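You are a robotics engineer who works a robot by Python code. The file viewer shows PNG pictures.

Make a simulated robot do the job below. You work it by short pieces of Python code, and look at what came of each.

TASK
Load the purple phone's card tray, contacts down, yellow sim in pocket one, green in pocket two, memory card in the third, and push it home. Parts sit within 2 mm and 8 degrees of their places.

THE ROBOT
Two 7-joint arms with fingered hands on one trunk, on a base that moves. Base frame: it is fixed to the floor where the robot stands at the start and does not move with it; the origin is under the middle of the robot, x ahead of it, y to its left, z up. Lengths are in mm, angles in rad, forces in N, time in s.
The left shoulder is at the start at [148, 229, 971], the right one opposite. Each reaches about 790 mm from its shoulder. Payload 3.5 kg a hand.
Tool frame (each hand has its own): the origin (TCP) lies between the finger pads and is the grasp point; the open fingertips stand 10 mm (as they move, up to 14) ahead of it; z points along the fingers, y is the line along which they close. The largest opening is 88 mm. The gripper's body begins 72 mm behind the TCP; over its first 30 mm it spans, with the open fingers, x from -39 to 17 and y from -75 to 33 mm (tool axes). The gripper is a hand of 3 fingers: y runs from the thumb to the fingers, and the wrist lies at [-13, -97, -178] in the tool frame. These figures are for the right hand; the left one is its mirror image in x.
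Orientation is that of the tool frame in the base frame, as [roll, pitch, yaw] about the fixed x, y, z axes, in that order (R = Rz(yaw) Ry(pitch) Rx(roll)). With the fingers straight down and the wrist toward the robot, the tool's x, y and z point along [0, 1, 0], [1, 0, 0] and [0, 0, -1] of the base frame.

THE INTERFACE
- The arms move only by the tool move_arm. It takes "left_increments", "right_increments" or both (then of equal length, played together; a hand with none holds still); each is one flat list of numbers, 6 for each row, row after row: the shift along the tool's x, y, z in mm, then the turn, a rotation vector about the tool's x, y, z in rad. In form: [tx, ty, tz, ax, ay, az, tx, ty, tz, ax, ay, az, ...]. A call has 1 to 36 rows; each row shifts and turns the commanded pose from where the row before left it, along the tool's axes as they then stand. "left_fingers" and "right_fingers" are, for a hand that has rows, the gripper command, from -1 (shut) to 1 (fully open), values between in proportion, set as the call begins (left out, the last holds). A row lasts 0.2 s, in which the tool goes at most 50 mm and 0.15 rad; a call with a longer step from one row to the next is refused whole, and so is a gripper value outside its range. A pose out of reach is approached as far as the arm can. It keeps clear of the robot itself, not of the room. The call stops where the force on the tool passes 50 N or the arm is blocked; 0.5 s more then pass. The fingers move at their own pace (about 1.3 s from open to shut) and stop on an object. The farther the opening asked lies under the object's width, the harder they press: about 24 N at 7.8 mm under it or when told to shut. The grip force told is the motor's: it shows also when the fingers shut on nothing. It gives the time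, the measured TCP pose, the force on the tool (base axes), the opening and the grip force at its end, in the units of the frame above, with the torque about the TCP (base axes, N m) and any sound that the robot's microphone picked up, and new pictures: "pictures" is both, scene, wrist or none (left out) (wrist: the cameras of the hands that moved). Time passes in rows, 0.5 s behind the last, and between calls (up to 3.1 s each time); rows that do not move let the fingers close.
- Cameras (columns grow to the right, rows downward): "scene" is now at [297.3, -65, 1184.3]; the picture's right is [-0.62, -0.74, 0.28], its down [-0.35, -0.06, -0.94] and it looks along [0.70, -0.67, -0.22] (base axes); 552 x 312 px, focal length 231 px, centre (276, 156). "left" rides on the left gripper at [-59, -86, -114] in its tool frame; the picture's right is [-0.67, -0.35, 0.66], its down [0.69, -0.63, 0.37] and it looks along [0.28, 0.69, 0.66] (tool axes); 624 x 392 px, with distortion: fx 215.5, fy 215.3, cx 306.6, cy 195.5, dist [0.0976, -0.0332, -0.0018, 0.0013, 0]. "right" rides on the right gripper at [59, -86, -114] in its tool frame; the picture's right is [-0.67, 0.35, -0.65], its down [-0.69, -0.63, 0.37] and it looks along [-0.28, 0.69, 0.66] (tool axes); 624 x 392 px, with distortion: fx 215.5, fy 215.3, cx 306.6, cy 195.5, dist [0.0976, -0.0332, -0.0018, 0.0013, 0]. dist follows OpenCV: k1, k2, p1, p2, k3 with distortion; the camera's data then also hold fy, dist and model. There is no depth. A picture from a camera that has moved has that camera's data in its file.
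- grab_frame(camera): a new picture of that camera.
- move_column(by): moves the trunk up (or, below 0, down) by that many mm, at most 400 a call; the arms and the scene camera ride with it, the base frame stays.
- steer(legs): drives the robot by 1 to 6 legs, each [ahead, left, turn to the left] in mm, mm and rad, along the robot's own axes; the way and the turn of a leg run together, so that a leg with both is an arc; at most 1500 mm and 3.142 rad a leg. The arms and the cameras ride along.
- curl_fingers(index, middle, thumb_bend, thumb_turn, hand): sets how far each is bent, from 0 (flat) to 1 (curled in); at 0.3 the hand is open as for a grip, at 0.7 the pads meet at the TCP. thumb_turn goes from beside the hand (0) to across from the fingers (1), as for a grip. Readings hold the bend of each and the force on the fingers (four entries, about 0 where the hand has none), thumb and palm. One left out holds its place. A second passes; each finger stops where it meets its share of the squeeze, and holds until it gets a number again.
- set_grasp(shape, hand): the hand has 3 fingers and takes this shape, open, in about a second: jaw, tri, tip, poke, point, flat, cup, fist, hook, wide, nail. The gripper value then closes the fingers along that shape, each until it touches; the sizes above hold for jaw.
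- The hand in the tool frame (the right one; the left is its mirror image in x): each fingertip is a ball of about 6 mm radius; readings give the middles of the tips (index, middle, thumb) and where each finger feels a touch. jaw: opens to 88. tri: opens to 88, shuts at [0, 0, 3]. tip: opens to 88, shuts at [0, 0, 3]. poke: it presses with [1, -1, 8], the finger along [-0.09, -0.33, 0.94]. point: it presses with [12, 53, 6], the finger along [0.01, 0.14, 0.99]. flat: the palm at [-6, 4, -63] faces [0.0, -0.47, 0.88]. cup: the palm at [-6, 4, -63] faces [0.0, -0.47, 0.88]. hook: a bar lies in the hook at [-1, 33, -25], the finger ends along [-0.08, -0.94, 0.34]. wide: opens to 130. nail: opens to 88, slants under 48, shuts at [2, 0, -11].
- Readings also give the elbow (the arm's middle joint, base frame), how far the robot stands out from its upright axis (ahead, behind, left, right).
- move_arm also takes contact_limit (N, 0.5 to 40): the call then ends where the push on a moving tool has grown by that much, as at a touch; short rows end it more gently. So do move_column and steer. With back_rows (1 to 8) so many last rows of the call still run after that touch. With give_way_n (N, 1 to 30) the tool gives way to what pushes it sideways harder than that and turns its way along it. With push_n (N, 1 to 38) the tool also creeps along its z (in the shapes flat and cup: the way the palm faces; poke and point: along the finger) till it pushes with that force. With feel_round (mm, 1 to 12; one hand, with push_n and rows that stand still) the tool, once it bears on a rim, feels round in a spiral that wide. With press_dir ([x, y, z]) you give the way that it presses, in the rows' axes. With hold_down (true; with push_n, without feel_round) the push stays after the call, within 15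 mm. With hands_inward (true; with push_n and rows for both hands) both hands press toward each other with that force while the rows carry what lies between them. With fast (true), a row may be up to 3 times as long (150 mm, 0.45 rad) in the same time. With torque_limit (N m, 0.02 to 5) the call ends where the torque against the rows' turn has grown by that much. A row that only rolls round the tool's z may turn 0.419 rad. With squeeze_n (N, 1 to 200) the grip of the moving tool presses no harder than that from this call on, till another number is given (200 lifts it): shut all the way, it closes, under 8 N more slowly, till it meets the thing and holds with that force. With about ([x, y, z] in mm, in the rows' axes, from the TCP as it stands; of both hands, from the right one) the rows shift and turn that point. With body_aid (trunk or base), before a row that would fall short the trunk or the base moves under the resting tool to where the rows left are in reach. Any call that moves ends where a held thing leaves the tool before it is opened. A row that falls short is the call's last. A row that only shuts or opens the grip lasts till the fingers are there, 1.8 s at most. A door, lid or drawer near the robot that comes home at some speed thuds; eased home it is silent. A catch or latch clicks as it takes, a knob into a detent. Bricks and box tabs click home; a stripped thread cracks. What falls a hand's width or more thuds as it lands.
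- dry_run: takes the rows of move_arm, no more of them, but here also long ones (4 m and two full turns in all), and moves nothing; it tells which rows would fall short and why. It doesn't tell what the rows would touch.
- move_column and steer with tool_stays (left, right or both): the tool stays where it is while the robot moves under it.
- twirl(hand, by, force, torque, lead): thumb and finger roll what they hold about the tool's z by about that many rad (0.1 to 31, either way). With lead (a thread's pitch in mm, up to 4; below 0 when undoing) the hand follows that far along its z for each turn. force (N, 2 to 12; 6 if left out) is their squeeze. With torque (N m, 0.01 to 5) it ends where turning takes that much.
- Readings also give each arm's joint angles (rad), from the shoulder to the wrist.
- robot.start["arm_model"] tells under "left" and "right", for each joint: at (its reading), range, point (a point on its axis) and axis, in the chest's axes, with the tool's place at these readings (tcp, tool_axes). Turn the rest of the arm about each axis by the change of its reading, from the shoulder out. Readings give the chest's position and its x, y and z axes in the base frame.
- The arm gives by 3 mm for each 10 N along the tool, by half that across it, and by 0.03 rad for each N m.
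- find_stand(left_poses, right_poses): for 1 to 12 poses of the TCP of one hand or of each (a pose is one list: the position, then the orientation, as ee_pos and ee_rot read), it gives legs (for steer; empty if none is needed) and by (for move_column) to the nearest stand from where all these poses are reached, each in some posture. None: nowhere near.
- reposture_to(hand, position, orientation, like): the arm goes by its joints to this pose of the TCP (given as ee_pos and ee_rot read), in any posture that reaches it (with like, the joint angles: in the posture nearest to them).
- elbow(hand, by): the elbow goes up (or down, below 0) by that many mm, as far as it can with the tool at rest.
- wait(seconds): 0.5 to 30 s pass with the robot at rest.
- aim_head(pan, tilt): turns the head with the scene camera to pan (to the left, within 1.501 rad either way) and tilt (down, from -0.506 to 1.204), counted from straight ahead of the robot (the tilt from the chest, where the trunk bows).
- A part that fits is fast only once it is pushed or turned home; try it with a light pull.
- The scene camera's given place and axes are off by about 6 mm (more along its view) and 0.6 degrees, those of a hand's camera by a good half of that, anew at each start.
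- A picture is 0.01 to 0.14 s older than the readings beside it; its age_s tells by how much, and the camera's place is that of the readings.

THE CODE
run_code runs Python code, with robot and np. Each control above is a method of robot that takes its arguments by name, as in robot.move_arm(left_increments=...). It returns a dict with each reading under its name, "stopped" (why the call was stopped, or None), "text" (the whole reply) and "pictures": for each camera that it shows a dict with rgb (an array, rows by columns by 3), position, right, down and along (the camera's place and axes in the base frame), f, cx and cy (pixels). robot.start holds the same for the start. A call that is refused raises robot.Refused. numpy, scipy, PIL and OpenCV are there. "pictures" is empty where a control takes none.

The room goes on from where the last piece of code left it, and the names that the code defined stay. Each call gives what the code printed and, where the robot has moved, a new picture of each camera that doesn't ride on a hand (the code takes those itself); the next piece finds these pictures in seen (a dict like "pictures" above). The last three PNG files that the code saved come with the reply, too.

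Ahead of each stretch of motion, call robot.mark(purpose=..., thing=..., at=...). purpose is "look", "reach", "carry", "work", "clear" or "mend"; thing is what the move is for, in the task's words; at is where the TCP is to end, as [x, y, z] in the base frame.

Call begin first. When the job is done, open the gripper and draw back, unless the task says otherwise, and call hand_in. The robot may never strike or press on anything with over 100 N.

Request:
begin()

```text
The code runs in /workdir/runs/start0.
t: 0.0
left_ee_pos: [486.0, -41.3, 1099.7]
left_ee_rot: [-3.139, -0.003, 1.571]
left_wrist_force: [0.9, -0.3, -0.4]
left_wrist_torque: [0.03, 0.02, 0.01]
left_width: 87.7
left_grip_force: 0.1
left_shape: jaw
left_bend: [0.3, 0.3, 0.3, 0.97]
left_finger forces: [0.0, 0.0, 0.0, 0.0, 0.1, 0.0]
left_fingertips: [[-4.9, 48.5, 2.0], [8.7, 50.3, 3.4], [0.0, -49.6, 1.5]]
left_joint angles: [2.953, 0.75, -1.592, 1.52, -1.854, 1.902, -2.402]
left_elbow: [318.4, 247.1, 1220.4]
right_ee_pos: [351.7, -453.5, 1098.4]
right_ee_rot: [3.141, -0.001, 1.571]
right_wrist_force: [-0.3, 0.8, 0.2]
right_wrist_torque: [0.0, -0.02, 0.0]
right_width: 87.3
right_grip_force: 0.0
right_shape: jaw
right_bend: [0.3, 0.3, 0.3, 0.97]
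right_finger forces: [0.0, 0.1, 0.1, 0.0, 0.0, 0.0]
right_fingertips: [[5.0, 49.4, 2.5], [-8.6, 49.6, 2.8], [-0.2, -50.1, 1.0]]
right_joint angles: [1.649, 2.539, -0.6, 1.784, 2.868, -1.881, 0.682]
right_elbow: [29.9, -464.0, 1094.9]
trunk travel left (down, up): [-54.0, 400.0]
robot x, y, heading: [0.4, -1.1, 0.001]
stands out: [550.0, 247.0, 303.0, 542.0]
chest position: [95.9, -1.8, 953.3]
chest axes: [[0.9123, 0.0006, -0.4096], [0.0, 1.0, 0.0016], [0.4096, -0.0014, 0.9123]]
head pan, tilt: [-0.744, -0.087]
at 0 s; pictures: scene
```

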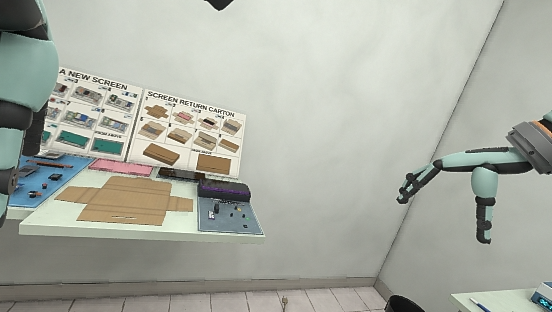

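```python
from PIL import Image
print({k:v for k,v in robot.start.items() if k not in ('pictures','text')})
def save(p,name,scale=2,crop=None):
    im=Image.fromarray(p['rgb'])
    if crop: im=im.crop(crop)
    im=im.resize((int(im.width*scale),int(im.height*scale)),Image.LANCZOS); im.save(name)
for c in ['scene','left','right']:
    r=robot.grab_frame(camera=c)
    p=r['pictures'][c]
    print(c,{k:v for k,v in p.items() if k!='rgb'})
    save(p,c+'.png',2.5)
```

```text
{'stopped': None, 't': 0.0, 'left_ee_pos': [486.0, -41.3, 1099.7], 'left_ee_rot': [-3.139, -0.003, 1.571], 'left_wrist_force': [0.9, -0.3, -0.4], 'left_wrist_torque': [0.03, 0.02, 0.01], 'left_width': 87.7, 'left_grip_force': 0.1, 'left_shape': 'jaw', 'left_bend': [0.3, 0.3, 0.3, 0.97], 'left_finger forces': [0.0, 0.0, 0.0, 0.0, 0.1, 0.0], 'left_fingertips': [[-4.9, 48.5, 2.0], [8.7, 50.3, 3.4], [0.0, -49.6, 1.5]], 'left_joint angles': [2.953, 0.75, -1.592, 1.52, -1.854, 1.902, -2.402], 'left_elbow': [318.4, 247.1, 1220.4], 'right_ee_pos': [351.7, -453.5, 1098.4], 'right_ee_rot': [3.141, -0.001, 1.571], 'right_wrist_force': [-0.3, 0.8, 0.2], 'right_wrist_torque': [0.0, -0.02, 0.0], 'right_width': 87.3, 'right_grip_force': 0.0, 'right_shape': 'jaw', 'right_bend': [0.3, 0.3, 0.3, 0.97], 'right_finger forces': [0.0, 0.1, 0.1, 0.0, 0.0, 0.0], 'right_fingertips': [[5.0, 49.4, 2.5], [-8.6, 49.6, 2.8], [-0.2, -50.1, 1.0]], 'right_joint angles': [1.649, 2.539, -0.6, 1.784, 2.868, -1.881, 0.682], 'right_elbow': [29.9, -464.0, 1094.9], 'trunk travel left (down, up)': [-54.0, 400.0], 'robot x, y, heading': [0.4, -1.1, 0.001], 'stands out': [550.0, 247.0, 303.0, 542.0], 'chest position': [95.9, -1.8, 953.3], 'chest axes': [[0.9123, 0.0006, -0.4096], [0.0, 1.0, 0.0016], [0.4096, -0.0014, 0.9123]], 'head pan, tilt':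 [-0.744, -0.087], 'arm_model': {'left': {'at': [2.95327, 0.75067, -1.59157, 1.51966, -1.85319, 1.90241, -2.4021], 'range': [[-1.15192, 2.96706], [-0.40143, 2.56563], [-2.56563, 2.56563], [0.03491, 2.51327], [-2.86234, 2.86234], [-2.86234, 2.86234], [-3.00197, 3.00197]], 'point': [[36.3, 174.5, -0.1], [39.9, 230.3, 37.5], [54.8, 244.4, 125.5], [92.5, 248.8, 334.8], [107.1, 165.5, 380.1], [128.4, -24.1, 417.1], [176.6, -24.2, 390.7]], 'axis': [[0.0005, -0.9558, -0.2942], [-0.983, -0.0545, 0.1754], [-0.1651, -0.1561, -0.9738], [0.9811, 0.075, -0.1784], [-0.1092, 0.9756, -0.1904], [-0.1585, 0.6414, 0.7506], [-0.8774, 0.0016, 0.4797]], 'slides': [False, False, False, False, False, False, False], 'tcp': [289.9, -37.2, 295.0], 'tool_axes': [[0.0007, 1.0, -0.002], [0.9112, 0.0002, 0.412], [0.412, -0.0021, -0.9112]]}, 'right': {'at': [1.64934, 2.53998, -0.60039, 1.78425, 2.86705, -1.88077, 0.68277], 'range': [[-1.15192, 2.96706], [-0.40143, 2.56563], [-2.56563, 2.56563], [0.03491, 2.51327], [-2.86234, 2.86234], [-2.86234, 2.86234], [-3.00197, 3.00197]], 'point': [[36.1, -171.5, 0.4], [55.8, -232.6, 21.0], [-0.2, -301.5, 37.7], [-120.0, -464.7, 103.2], [-89.8, -479.1, 193.1], [6.7, -462.9, 361.0], [55.0, -463.0, 334.7]], 'axis': [[-0.0017, -0.9549, 0.2969], [0.0818, -0.296, -0.9517], [-0.6195, -0.7631, 0.1841], [-0.6904, 0.6413, 0.3348], [0.4963, 0.0831, 0.8641], [0.7001, -0.672, 0.2414], [0.8777, -0.0019, -0.4792]], 'slides': [False, False, False, False, False, False, False], 'tcp': [168.3, -450.7, 239.0], 'tool_axes': [[0.001, 1.0, -0.0021], [0.9109, -0.0001, 0.4126], [0.4126, -0.0024, -0.9109]]}}}
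scene {'position': array([ 297.3,  -65. , 1184.3]), 'right': array([-0.6179, -0.7361,  0.2763]), 'down': array([-0.3496, -0.0575, -0.9351]), 'along': array([ 0.7043, -0.6744, -0.2218]), 'f': 231.2, 'cx': 276.0, 'cy': 156.0, 'age_s': 0.03}
left {'position': array([ 401.2,  -99.7, 1213.4]), 'right': array([-0.3489, -0.6698, -0.6555]), 'down': array([-0.6308,  0.6851, -0.3644]), 'along': array([ 0.6931,  0.2864, -0.6615]), 'f': 215.5, 'cx': 306.6, 'cy': 195.5, 'fy': 215.3, 'dist': array([ 0.0976, -0.0332, -0.0018,  0.0013,  0.    ]), 'model': 'radial', 'age_s': 0.043}
right {'position': array([ 266. , -394.9, 1211.6]), 'right': array([ 0.348 , -0.6721,  0.6535]), 'down': array([-0.6303, -0.6838, -0.3675]), 'along': array([ 0.6939, -0.284 , -0.6617]), 'f': 215.5, 'cx': 306.6, 'cy': 195.5, 'fy': 215.3, 'dist': array([ 0.0976, -0.0332, -0.0018,  0.0013,  0.    ]), 'model': 'radial', 'age_s': 0.045}
at 0 s; pictures: scene.png, left.png, right.png
```

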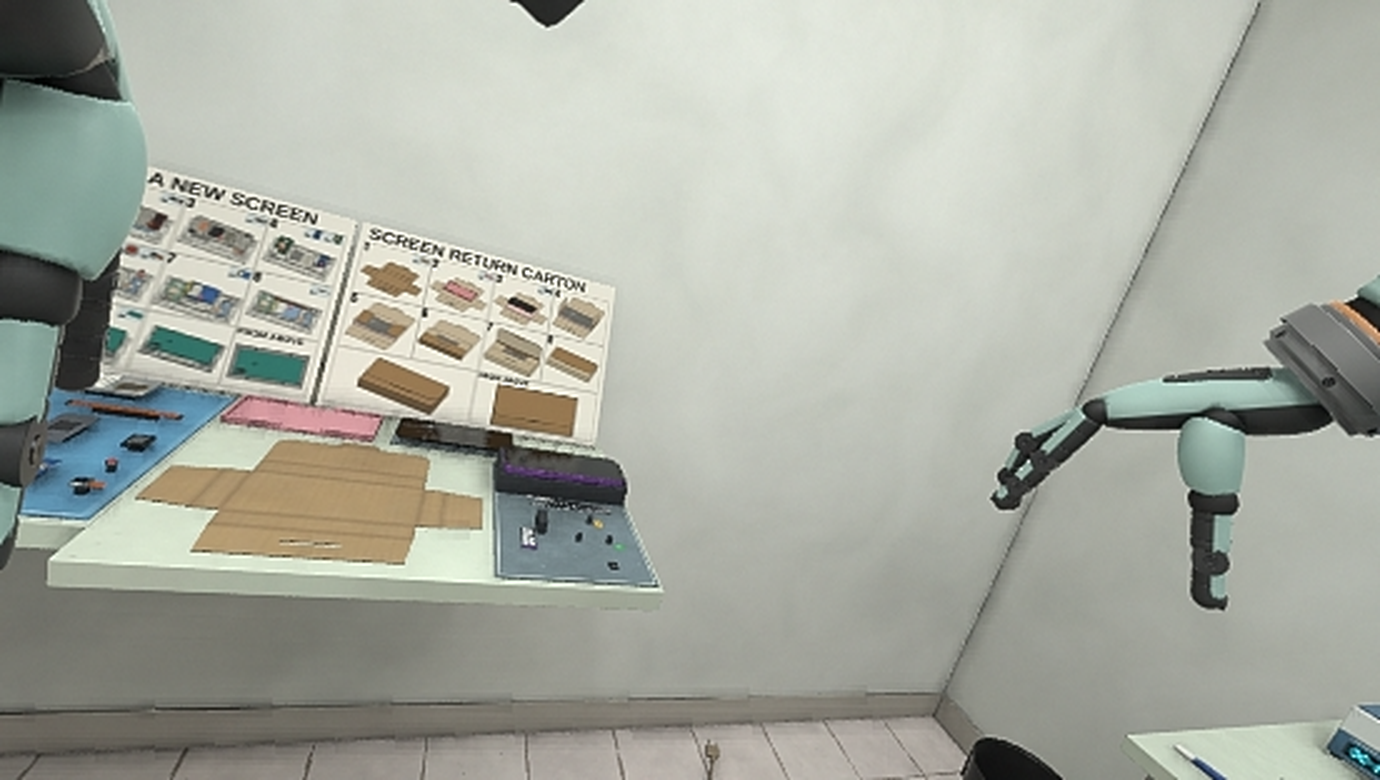

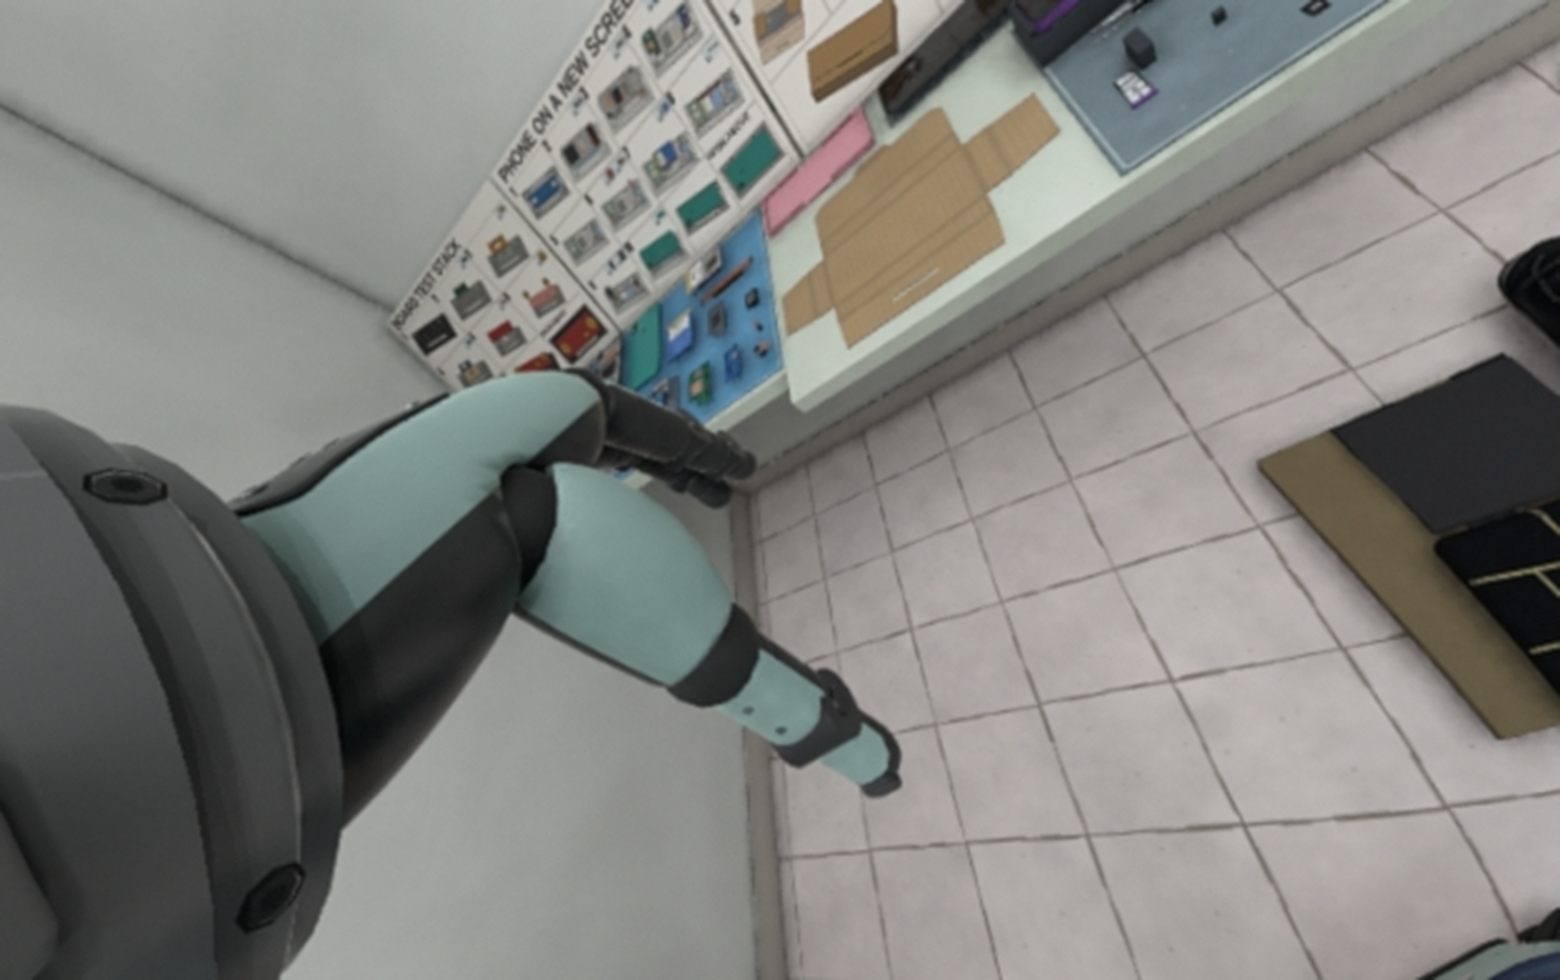

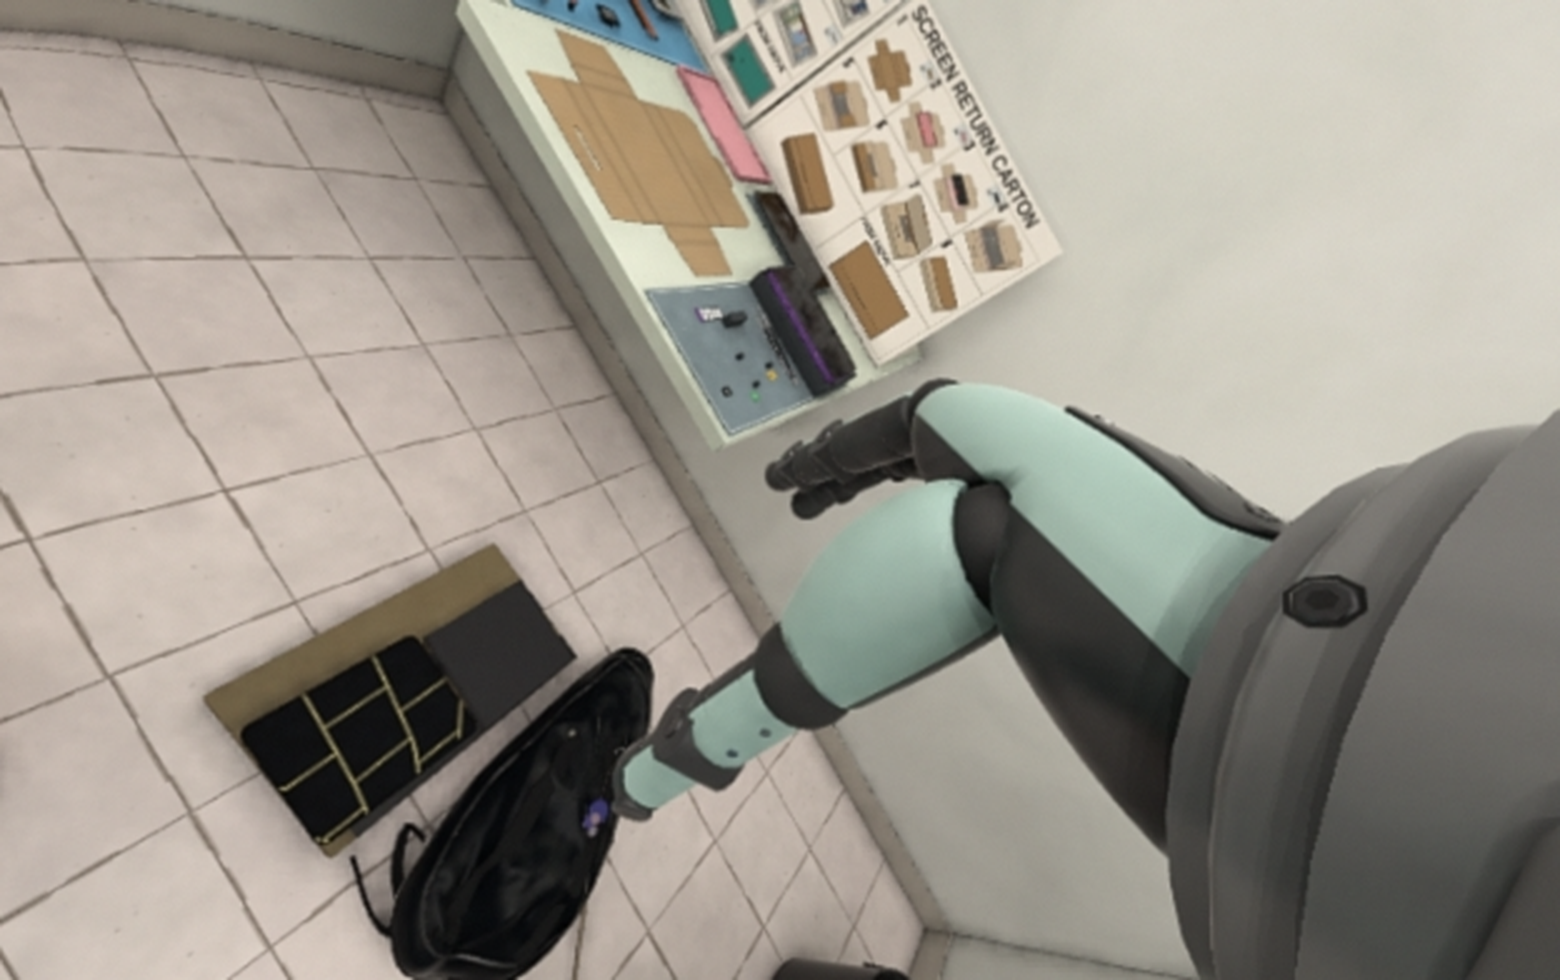

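```python
import cv2
from scipy.spatial.transform import Rotation as Rot
np.set_printoptions(precision=2,suppress=True,linewidth=160)
def grab(c): return robot.grab_frame(camera=c)['pictures'][c]
def ray(p,uv):
    u,v=uv
    if 'dist' in p and p.get('dist') is not None:
        K=np.array([[p['f'],0,p['cx']],[0,p['fy'],p['cy']],[0,0,1.]])
        x,y=cv2.undistortPointsIter(np.array([[[u,v]]],float),K,np.array(p['dist'],float),None,None,(3,100,1e-9))[0,0]
    else:
        x,y=(u-p['cx'])/p['f'],(v-p['cy'])/p['f']
    d=x*np.array(p['right'])+y*np.array(p['down'])+np.array(p['along'])
    return np.array(p['position'],float),d/np.linalg.norm(d)
def proj(p,X):
    X=np.atleast_2d(np.array(X,float))-np.array(p['position'])
    R=np.array([p['right'],p['down'],p['along']])
    c=X@R.T
    if 'dist' in p and p.get('dist') is not None:
        K=np.array([[p['f'],0,p['cx']],[0,p['fy'],p['cy']],[0,0,1.]])
        return cv2.projectPoints(c.reshape(-1,1,3),np.zeros(3),np.zeros(3),K,np.array(p['dist'],float))[0].reshape(-1,2)
    return np.c_[p['f']*c[:,0]/c[:,2]+p['cx'],p['f']*c[:,1]/c[:,2]+p['cy']]
def tri(obs):
    A=np.zeros((3,3));b=np.zeros(3);rs=[]
    for p,uv in obs:
        o,d=ray(p,uv);M=np.eye(3)-np.outer(d,d);A+=M;b+=M@o;rs.append((o,M))
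    X=np.linalg.solve(A,b)
    return X,[round(float(np.linalg.norm(M@(X-o))),1) for o,M in rs]
def onz(p,uv,z):
    o,d=ray(p,uv);return o+d*(z-o[2])/d[2]
from PIL import ImageDraw
def zoom(p,name,box,scale=8,grid=10,pts=None,res=Image.BICUBIC):
    x0,y0,x1,y1=box
    im=Image.fromarray(p['rgb']).crop(box).resize(((x1-x0)*scale,(y1-y0)*scale),res)
    d=ImageDraw.Draw(im)
    if grid:
        for x in range((x0//grid+1)*grid,x1,grid):
            X=(x-x0+.5)*scale; d.line([(X,0),(X,8)],fill=(255,0,0)); d.text((X+2,8),str(x),fill=(255,0,0))
        for y in range((y0//grid+1)*grid,y1,grid):
            Y=(y-y0+.5)*scale; d.line([(0,Y),(8,Y)],fill=(255,0,0)); d.text((10,Y-5),str(y),fill=(255,0,0))
    if pts is not None:
        for u,v in pts:
            X=(u-x0+.5)*scale;Y=(v-y0+.5)*scale
            d.line([(X-4,Y),(X+4,Y)],fill=(255,0,0));d.line([(X,Y-4),(X,Y+4)],fill=(255,0,0))
    im.save(name)
S0,L0,R0=grab('scene'),grab('left'),grab('right')
zoom(S0,'a.png',(180,160,280,250),10)
zoom(R0,'b.png',(245,90,355,190),10)
zoom(L0,'c.png',(390,0,570,90),7)
```

```text
at 0 s; pictures: a.png, b.png, c.png
```

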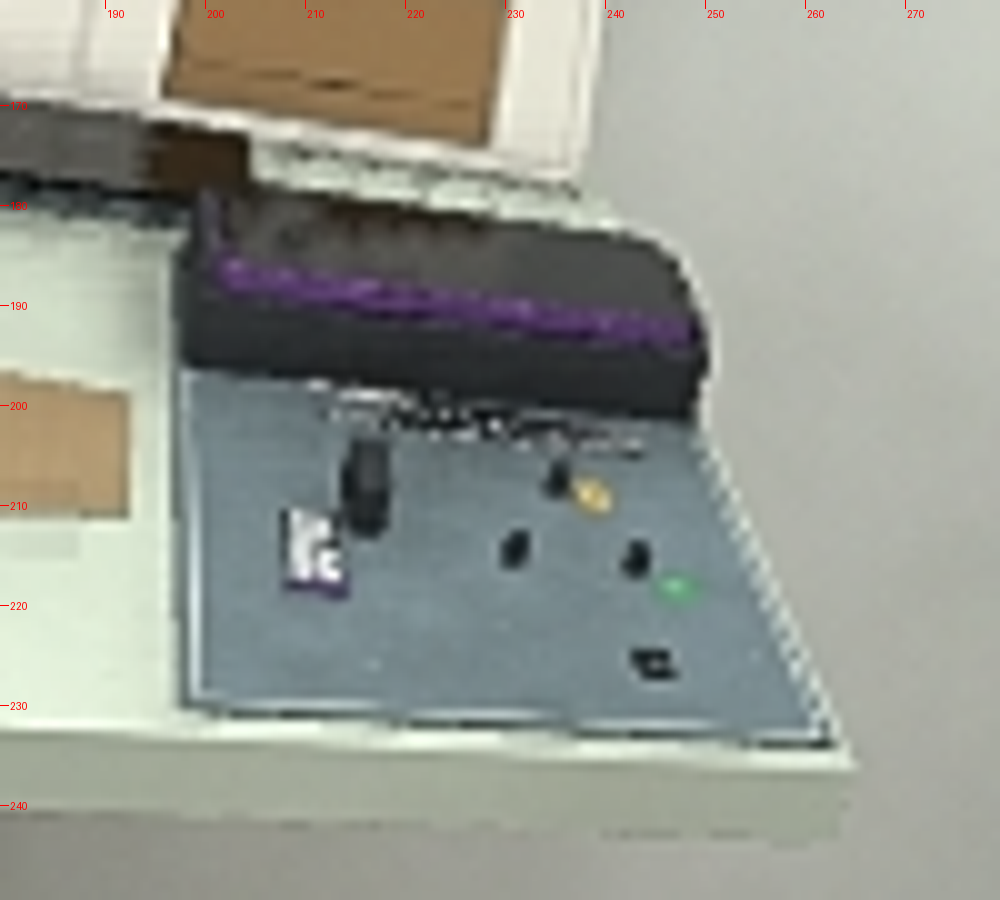

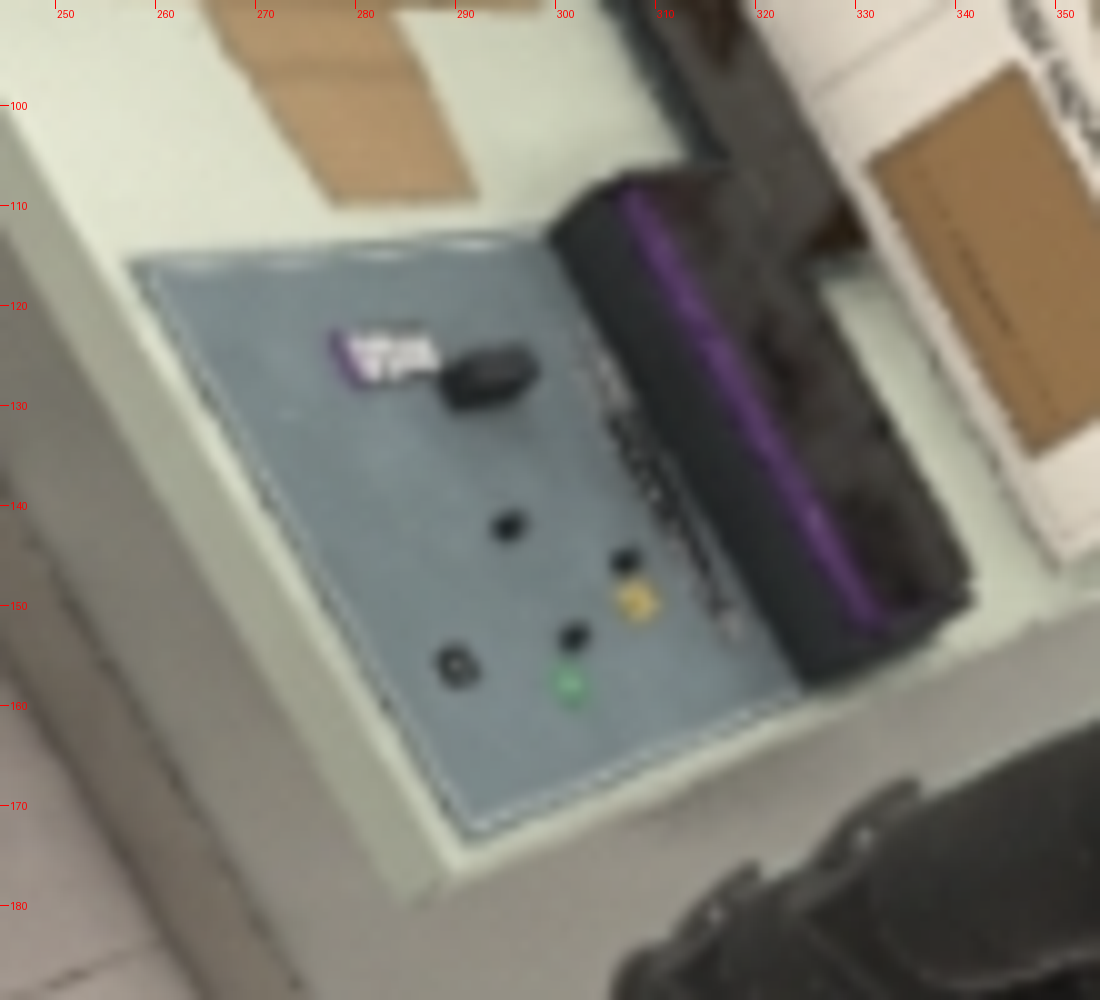

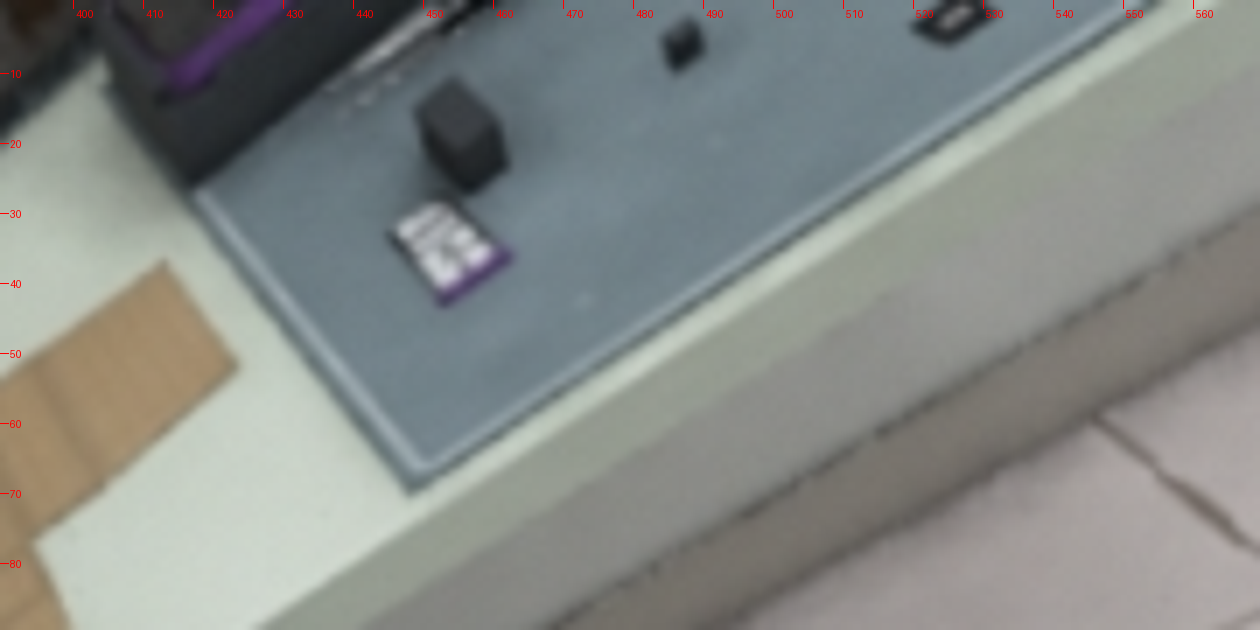

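```python
P={'matFL':[(S0,(197.5,230.5)),(R0,(257,115.5)),(L0,(448,70))],
'matFR':[(S0,(263,234)),(R0,(291,174))],
'traypurple':[(S0,(211,218)),(R0,(279,125.5)),(L0,(457.5,39.3))],
'blockbig':[(S0,(216,205)),(R0,(295,126)),(L0,(455,16))],
'blk1':[(S0,(231,214)),(R0,(295.3,142)),(L0,(487,6))],
'mem':[(S0,(244.7,225.7)),(R0,(290.2,156)),(L0,(526,2))],
'yellow':[(S0,(238.5,209)),(R0,(308,149.5))],
'green':[(S0,(247,218)),(R0,(301.5,157.7))],
'blk2':[(S0,(235,207.5)),(R0,(307,145.5))],
'blk3':[(S0,(243,215)),(R0,(301.7,153))],
'phoneL':[(S0,(202,186)),(R0,(307.5,109)),(L0,(415,11))],
'phoneR':[(S0,(248.5,193)),(R0,(332.5,152))],
}
for k,o in P.items(): print(k,*tri(o))
```

```text
matFL [ 769.19 -326.75  818.52] [2.0, 7.3, 5.4]
matFR [ 701.97 -493.69  817.58] [4.9, 4.9]
traypurple [ 809.72 -382.72  821.14] [3.2, 7.5, 4.9]
blockbig [ 850.02 -415.12  835.19] [4.9, 8.0, 4.1]
blk1 [ 811.86 -448.07  824.16] [3.3, 8.1, 5.1]
mem [ 752.76 -462.6   820.18] [2.6, 7.2, 5.1]
yellow [ 839.42 -492.91  817.88] [5.4, 5.4]
green [ 784.34 -490.85  818.92] [5.1, 5.1]
blk2 [ 845.24 -482.03  821.15] [5.4, 5.4]
blk3 [ 795.9  -482.06  823.1 ] [5.6, 5.6]
phoneL [ 949.79 -407.01  849.81] [5.2, 9.1, 4.0]
phoneR [ 893.49 -559.35  845.4 ] [4.3, 4.3]
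at 0 s; pictures: none, as the robot has not moved
```

```python
for uv in [(205,695),(495,545),(575,657),(330,855),(640,650),(400,950)]:
    print(onz(R0,np.array(uv)/2.5,0),onz(R0,np.array(uv)/2.5,50))
for uv in [(1258,462),(1505,355),(1500,738)]:
    print('L',onz(L0,np.array(uv)/2.5,0),onz(L0,np.array(uv)/2.5,50))
print('wall',onz(R0,np.array((445,105))/2.5,0),onz(R0,np.array((920,930))/2.5,0), onz(L0,np.array((1400,140))/2.5,0),onz(L0,np.array((750,490))/2.5,0))
print('table',onz(R0,np.array((722,443))/2.5,816),onz(R0,np.array((465,0))/2.5,816),onz(L0,np.array((803,398))/2.5,816))
print('poster',tri([(S0,(238,177)),(R0,(351,144))]),tri([(S0,(246,114)),(R0,(425,101))]))
def ortho(p,z,c,head,w,h,s):
    # top view centred on c; up = head direction
    a=np.array([np.cos(head),np.sin(head),0]);r=np.array([np.sin(head),-np.cos(head),0])
    U,V=np.meshgrid((np.arange(int(w*s))+.5)/s-w/2,(np.arange(int(h*s))+.5)/s-h/2)
    X=np.array([c[0],c[1],z])+U[...,None]*r-V[...,None]*a
    uv=proj(p,X.reshape(-1,3)).reshape(U.shape+(2,)).astype(np.float32)
    return cv2.remap(p['rgb'],uv[...,0],uv[...,1],cv2.INTER_CUBIC)
Image.fromarray(np.hstack([ortho(p,819,(830,-450),-0.382,260,300,2) for p in (S0,R0,L0)])).save('a.png')
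```

```text
[ 370.57 -286.9     0.  ] [ 366.26 -291.36   50.  ]
[ 807.93 -421.4     0.  ] [ 785.57 -420.3    50.  ]
[ 722.99 -708.14    0.  ] [ 704.13 -695.21   50.  ]
[ 284.94 -576.47    0.  ] [ 284.16 -568.98   50.  ]
[ 825.82 -829.07    0.  ] [ 802.71 -811.16   50.  ]
[ 231.39 -751.41    0.  ] [ 232.81 -736.7    50.  ]
L [ 823.41 -423.16    0.  ] [ 806.01 -409.83   50.  ]
L [ 738.48 -720.72    0.  ] [ 724.58 -695.13   50.  ]
L [ 382.73 -294.9     0.  ] [ 383.49 -286.86   50.  ]
wall [1690.24  465.59    0.  ] [  728.58 -1965.2      0.  ] [1125.  -995.2    0. ] [1728.05  483.14    0.  ]
table [ 681.39 -493.47  816.  ] [863.32 -23.41 816.  ] [879.33 -21.88 816.  ]
poster (array([1065.11, -620.75,  830.25]), [4.3, 4.3]) (array([1224.52, -687.95, 1081.94]), [6.4, 6.4])
at 0 s; pictures: a.png
```

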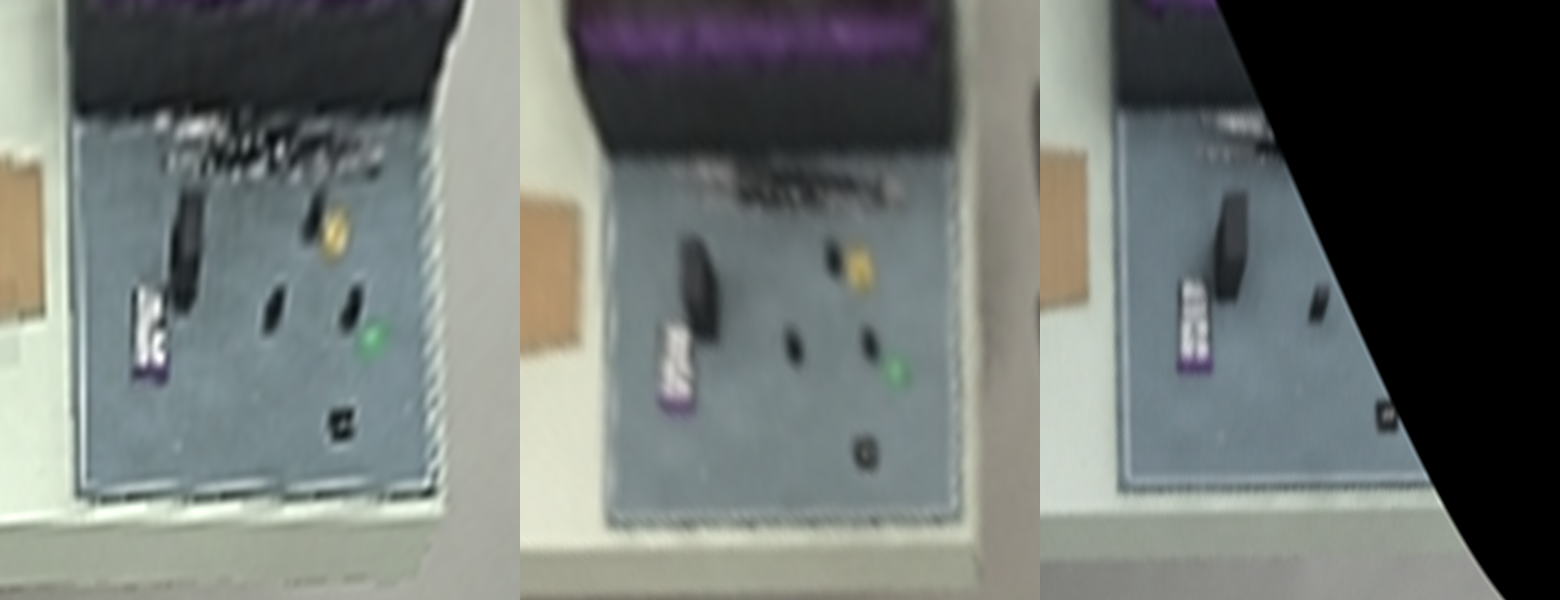

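```python
zoom(R0,'a.png',(60,200,280,392),5,20)
zoom(L0,'b.png',(480,80,624,392),4,20)
for a,b in [((205,695),(1500,738)),((495,545),(1258,462)),((575,657),(1505,355)),((520,582),(1335,430)),((425,637),(1437,530))]:
    print(tri([(R0,np.array(a)/2.5),(L0,np.array(b)/2.5)]))
Image.fromarray(np.hstack([ortho(p,0,(400,-200),-0.382,1300,1500,.5) for p in (R0,L0)])).save('c.png')
```

```text
(array([ 376.3 , -290.49,   10.45]), [7.1, 7.1])
(array([ 821.98, -424.19,  -15.53]), [6.9, 6.9])
(array([ 725.65, -707.79,   16.07]), [8.7, 8.7])
(array([ 780.64, -514.04,   14.78]), [8.7, 8.7])
(array([ 591.1 , -453.25,   33.89]), [8.6, 8.6])
at 0 s; pictures: a.png, b.png, c.png
```

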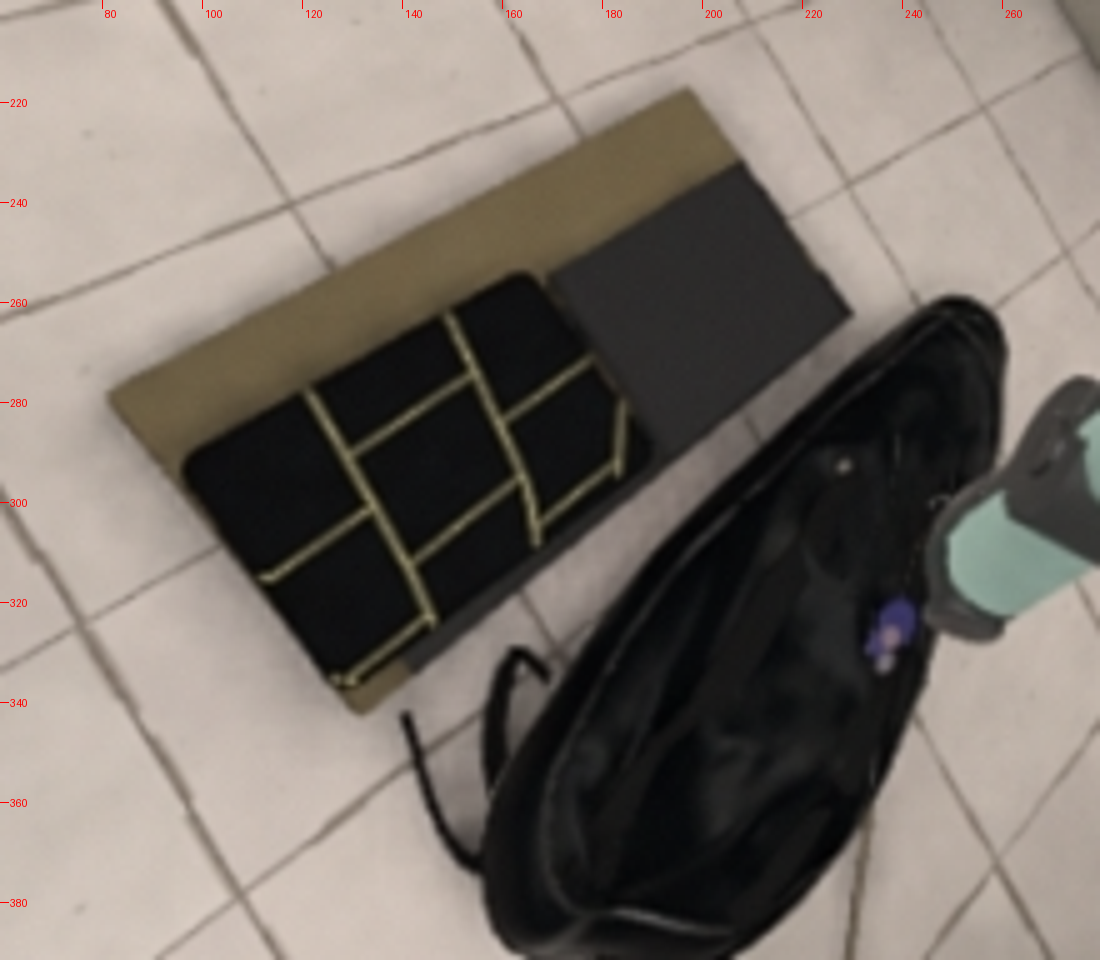

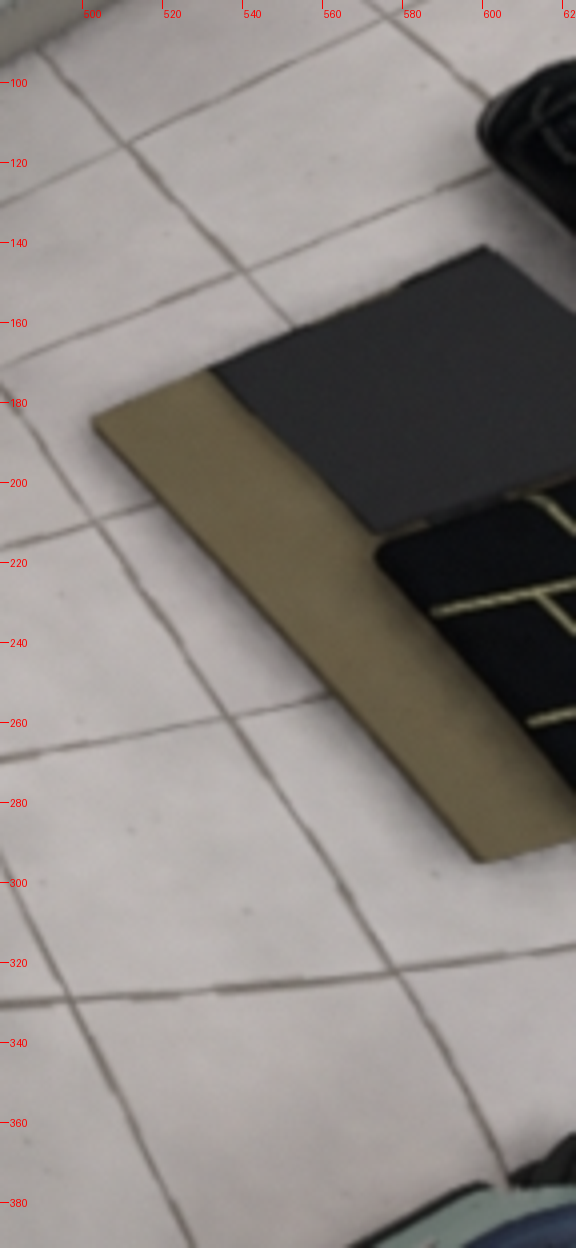

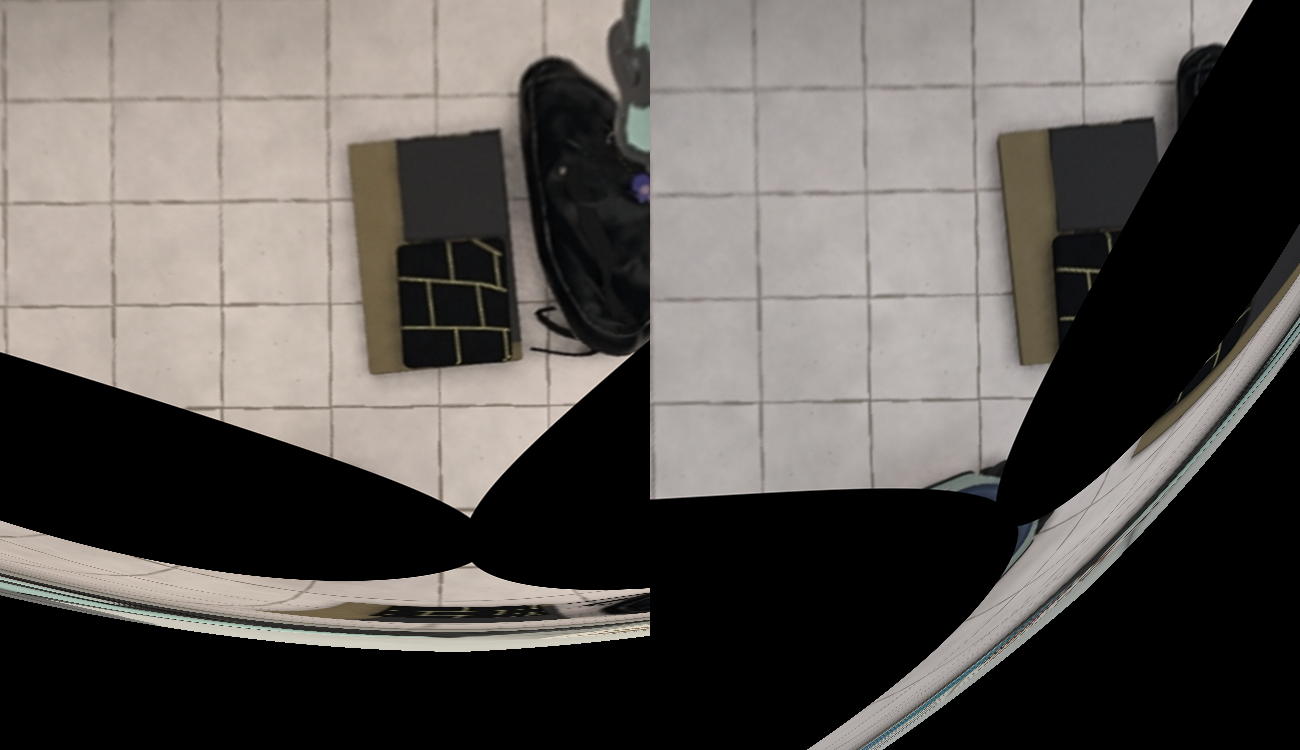

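```python
robot.mark(purpose='look',thing='floor on the way to the purple phone',at=[351.7,-453.5,1098.4])
r=robot.aim_head(pan=-0.5,tilt=0.72)
S1=r['pictures']['scene']
print({k:v for k,v in S1.items() if k!='rgb'})
save(S1,'a.png',2.5)
Image.fromarray(ortho(S1,0,(400,-200),-0.382,1300,1500,.6)).save('c.png')
```

```text
{'position': array([ 273.8,  -44.2, 1109.9]), 'right': array([-0.44, -0.88,  0.2 ]), 'down': array([-0.84,  0.32, -0.45]), 'along': array([ 0.33, -0.36, -0.87]), 'f': 231.2, 'cx': 276.0, 'cy': 156.0, 'age_s': 0.04}
at 2 s; pictures: scene, a.png, c.png
```

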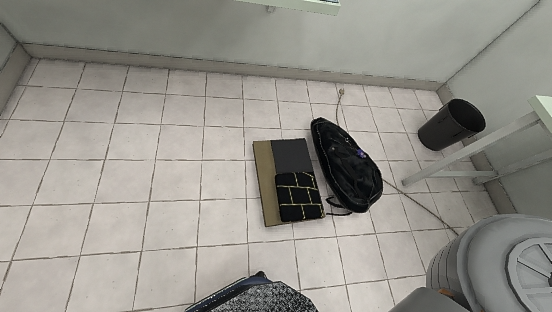

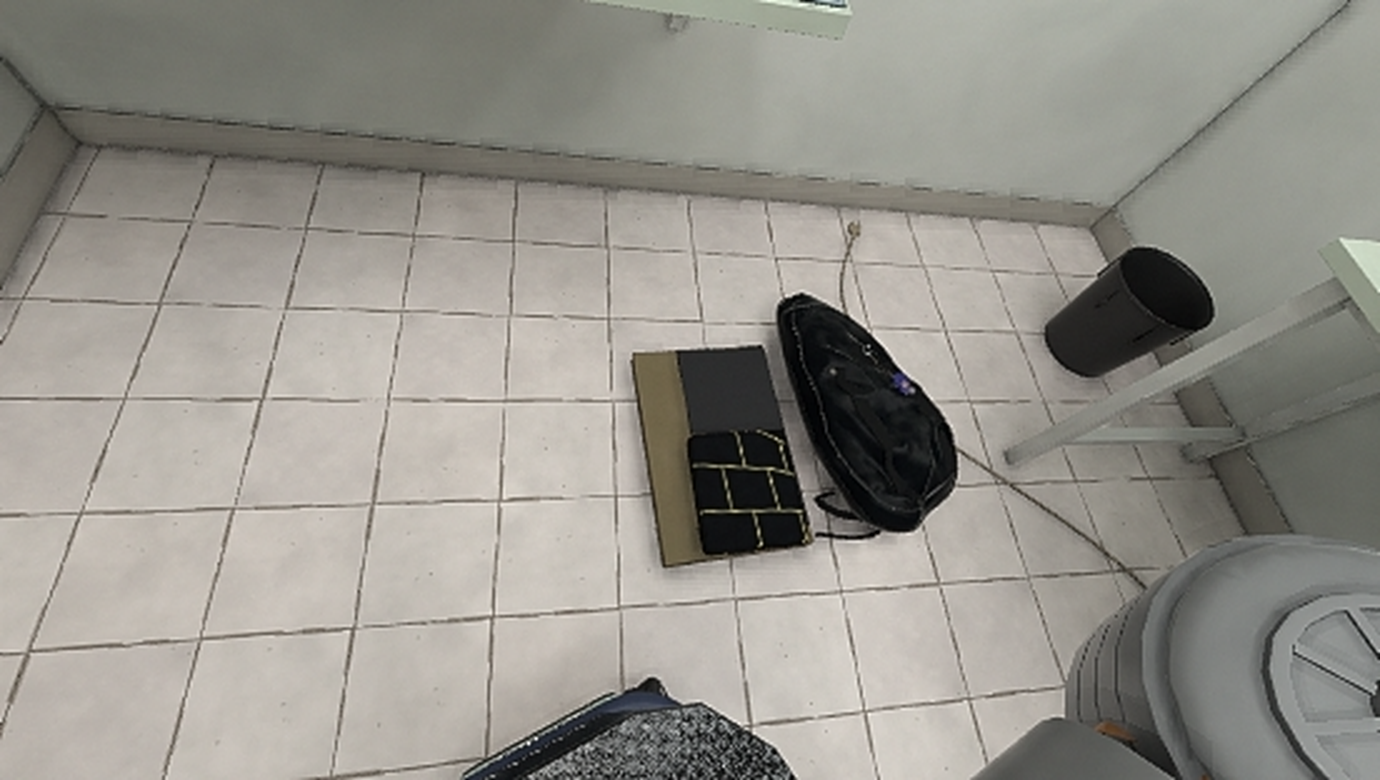

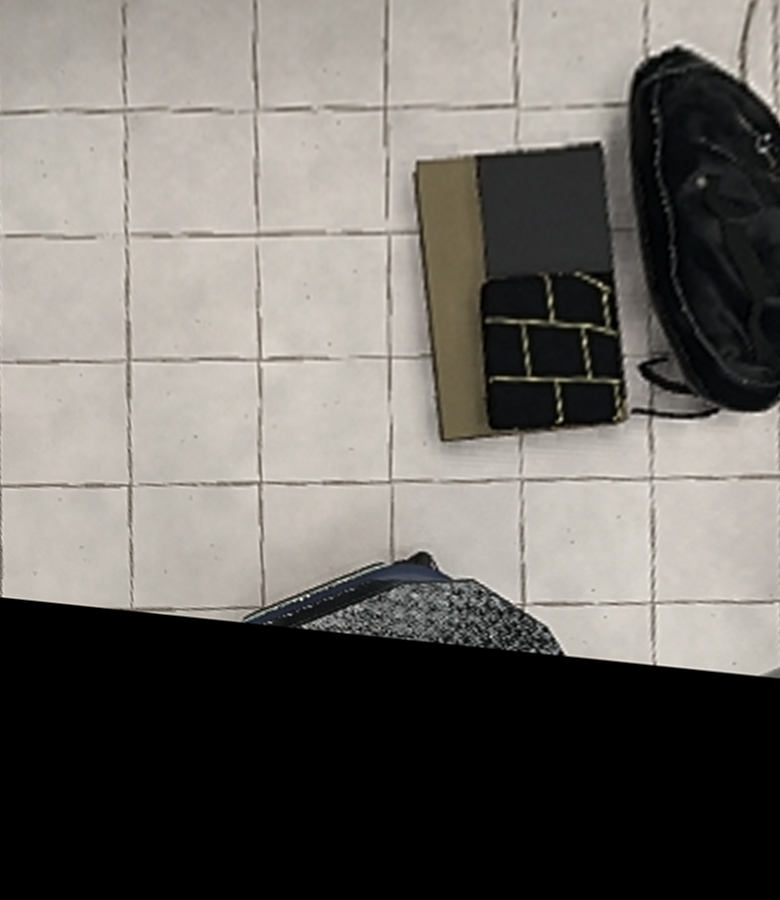

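```python
H=-0.382
A_=np.array([np.cos(H),np.sin(H),0]);L_=np.array([-np.sin(H),np.cos(H),0]);Z_=np.array([0,0,1.])
def T2B(a,l,z): return a*A_+l*L_+z*Z_
def B2T(X): X=np.array(X,float); return np.stack([X@A_,X@L_,X@Z_],-1)
for uv in [(261,271),(245,276),(186,310)]:
    print([onz(S1,uv,z) for z in (0,100,200,400)])
for uv in [(253,141),(266,226)]: print(B2T(onz(S1,uv,0)))
AM=robot.start['arm_model']
def fk(side,q):
    m=AM[side];R=np.eye(3);t=np.zeros(3);pts=[];axs=[]
    for i in range(7):
        p=np.array(m['point'][i]);ax=np.array(m['axis'][i]);ax=ax/np.linalg.norm(ax)
        pts.append(R@p+t);axs.append(R@ax)
        Ri=Rot.from_rotvec(ax*(q[i]-m['at'][i])).as_matrix()
        t=R@(p-Ri@p)+t;R=R@Ri
    return R@np.array(m['tcp'])+t,R@np.array(m['tool_axes']).T,np.array(pts),np.array(axs)
for s in ('left','right'):
    p,R,pts,axs=fk(s,AM[s]['at']);print(np.linalg.norm(pts[3]-pts[1]),np.linalg.norm(pts[5]-pts[3]),np.linalg.norm(p-pts[5]))
    print(fk(s,np.zeros(7))[2],fk(s,np.zeros(7))[3],fk(s,np.zeros(7))[:2])
def Rdown(yaw):  # tool y along the heading 'yaw' (base frame), fingers down
    y=np.array([np.cos(yaw),np.sin(yaw),0]);z=-Z_;return np.c_[np.cross(y,z),y,z]
def rpy(R): return Rot.from_matrix(R).as_euler('xyz')
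poses=[list(T2B(a,l,822))+list(rpy(Rdown(H+y))) for a,l,y in [(915,-55,0),(915,-55,1.57),(1030,-80,1.57),(950,-150,0),(850,-155,0)]]
print(robot.find_stand(right_poses=poses))
```

```text
[array([ 219.03, -189.7 ,    0.  ]), array([ 223.96, -176.59,  100.  ]), array([ 228.9 , -163.48,  200.  ]), array([ 238.77, -137.26,  400.  ])]
[array([ 232.16, -120.39,    0.  ]), array([ 235.92, -113.53,  100.  ]), array([ 239.67, -106.66,  200.  ]), array([247.17, -92.93, 400.  ])]
[array([226.16, 127.5 ,   0.  ]), array([230.45, 112.03, 100.  ]), array([234.75,  96.56, 200.  ]), array([243.33,  65.62, 400.  ])]
[925.09 -82.6    0.  ]
[ 462.27 -127.8     0.  ]
302.48355327190933 287.29168104906904 202.88486882959015
[[  36.3   174.5    -0.1 ]
 [  36.35  241.88   -0.13]
 [  36.7   241.75  -90.49]
 [  66.39  241.46 -301.12]
 [  37.84  241.36 -392.71]
 [  38.6   241.1  -587.06]
 [  38.82  241.06 -642.02]] [[ 0.   -0.96 -0.29]
 [ 1.   -0.    0.  ]
 [-0.    0.    1.  ]
 [-0.   -1.    0.  ]
 [-0.    0.    1.  ]
 [-0.   -0.87  0.5 ]
 [-0.    0.    1.  ]] (array([   9.7 ,  228.16, -787.45]), array([[ 0. ,  0.8, -0.6],
       [ 1. , -0. , -0. ],
       [-0. , -0.6, -0.8]]))
302.5440298535074 287.2576717861509 202.84821911961666
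[[  36.1  -171.5     0.4 ]
 [  35.96 -238.92    0.56]
 [  36.38 -239.07  -89.79]
 [  66.05 -239.36 -300.49]
 [  37.52 -239.48 -392.08]
 [  38.16 -239.72 -586.41]
 [  38.41 -239.82 -641.4 ]] [[-0.   -0.95  0.3 ]
 [-1.    0.   -0.  ]
 [ 0.   -0.   -1.  ]
 [-0.   -1.    0.  ]
 [ 0.   -0.   -1.  ]
 [ 0.   -0.87 -0.5 ]
 [ 0.   -0.   -1.  ]] (array([   9.26, -227.35, -786.8 ]), array([[ 0. ,  0.8, -0.6],
       [ 1. , -0. , -0. ],
       [-0. , -0.6, -0.8]]))
{'stopped': None, 'text': 'legs: [[375.0, 0.0, 0.0]]\nby: 0.0', 'legs': [[375.0, 0.0, 0.0]], 'by': 0.0, 'pictures': {}}
at 2 s; pictures: scene
```

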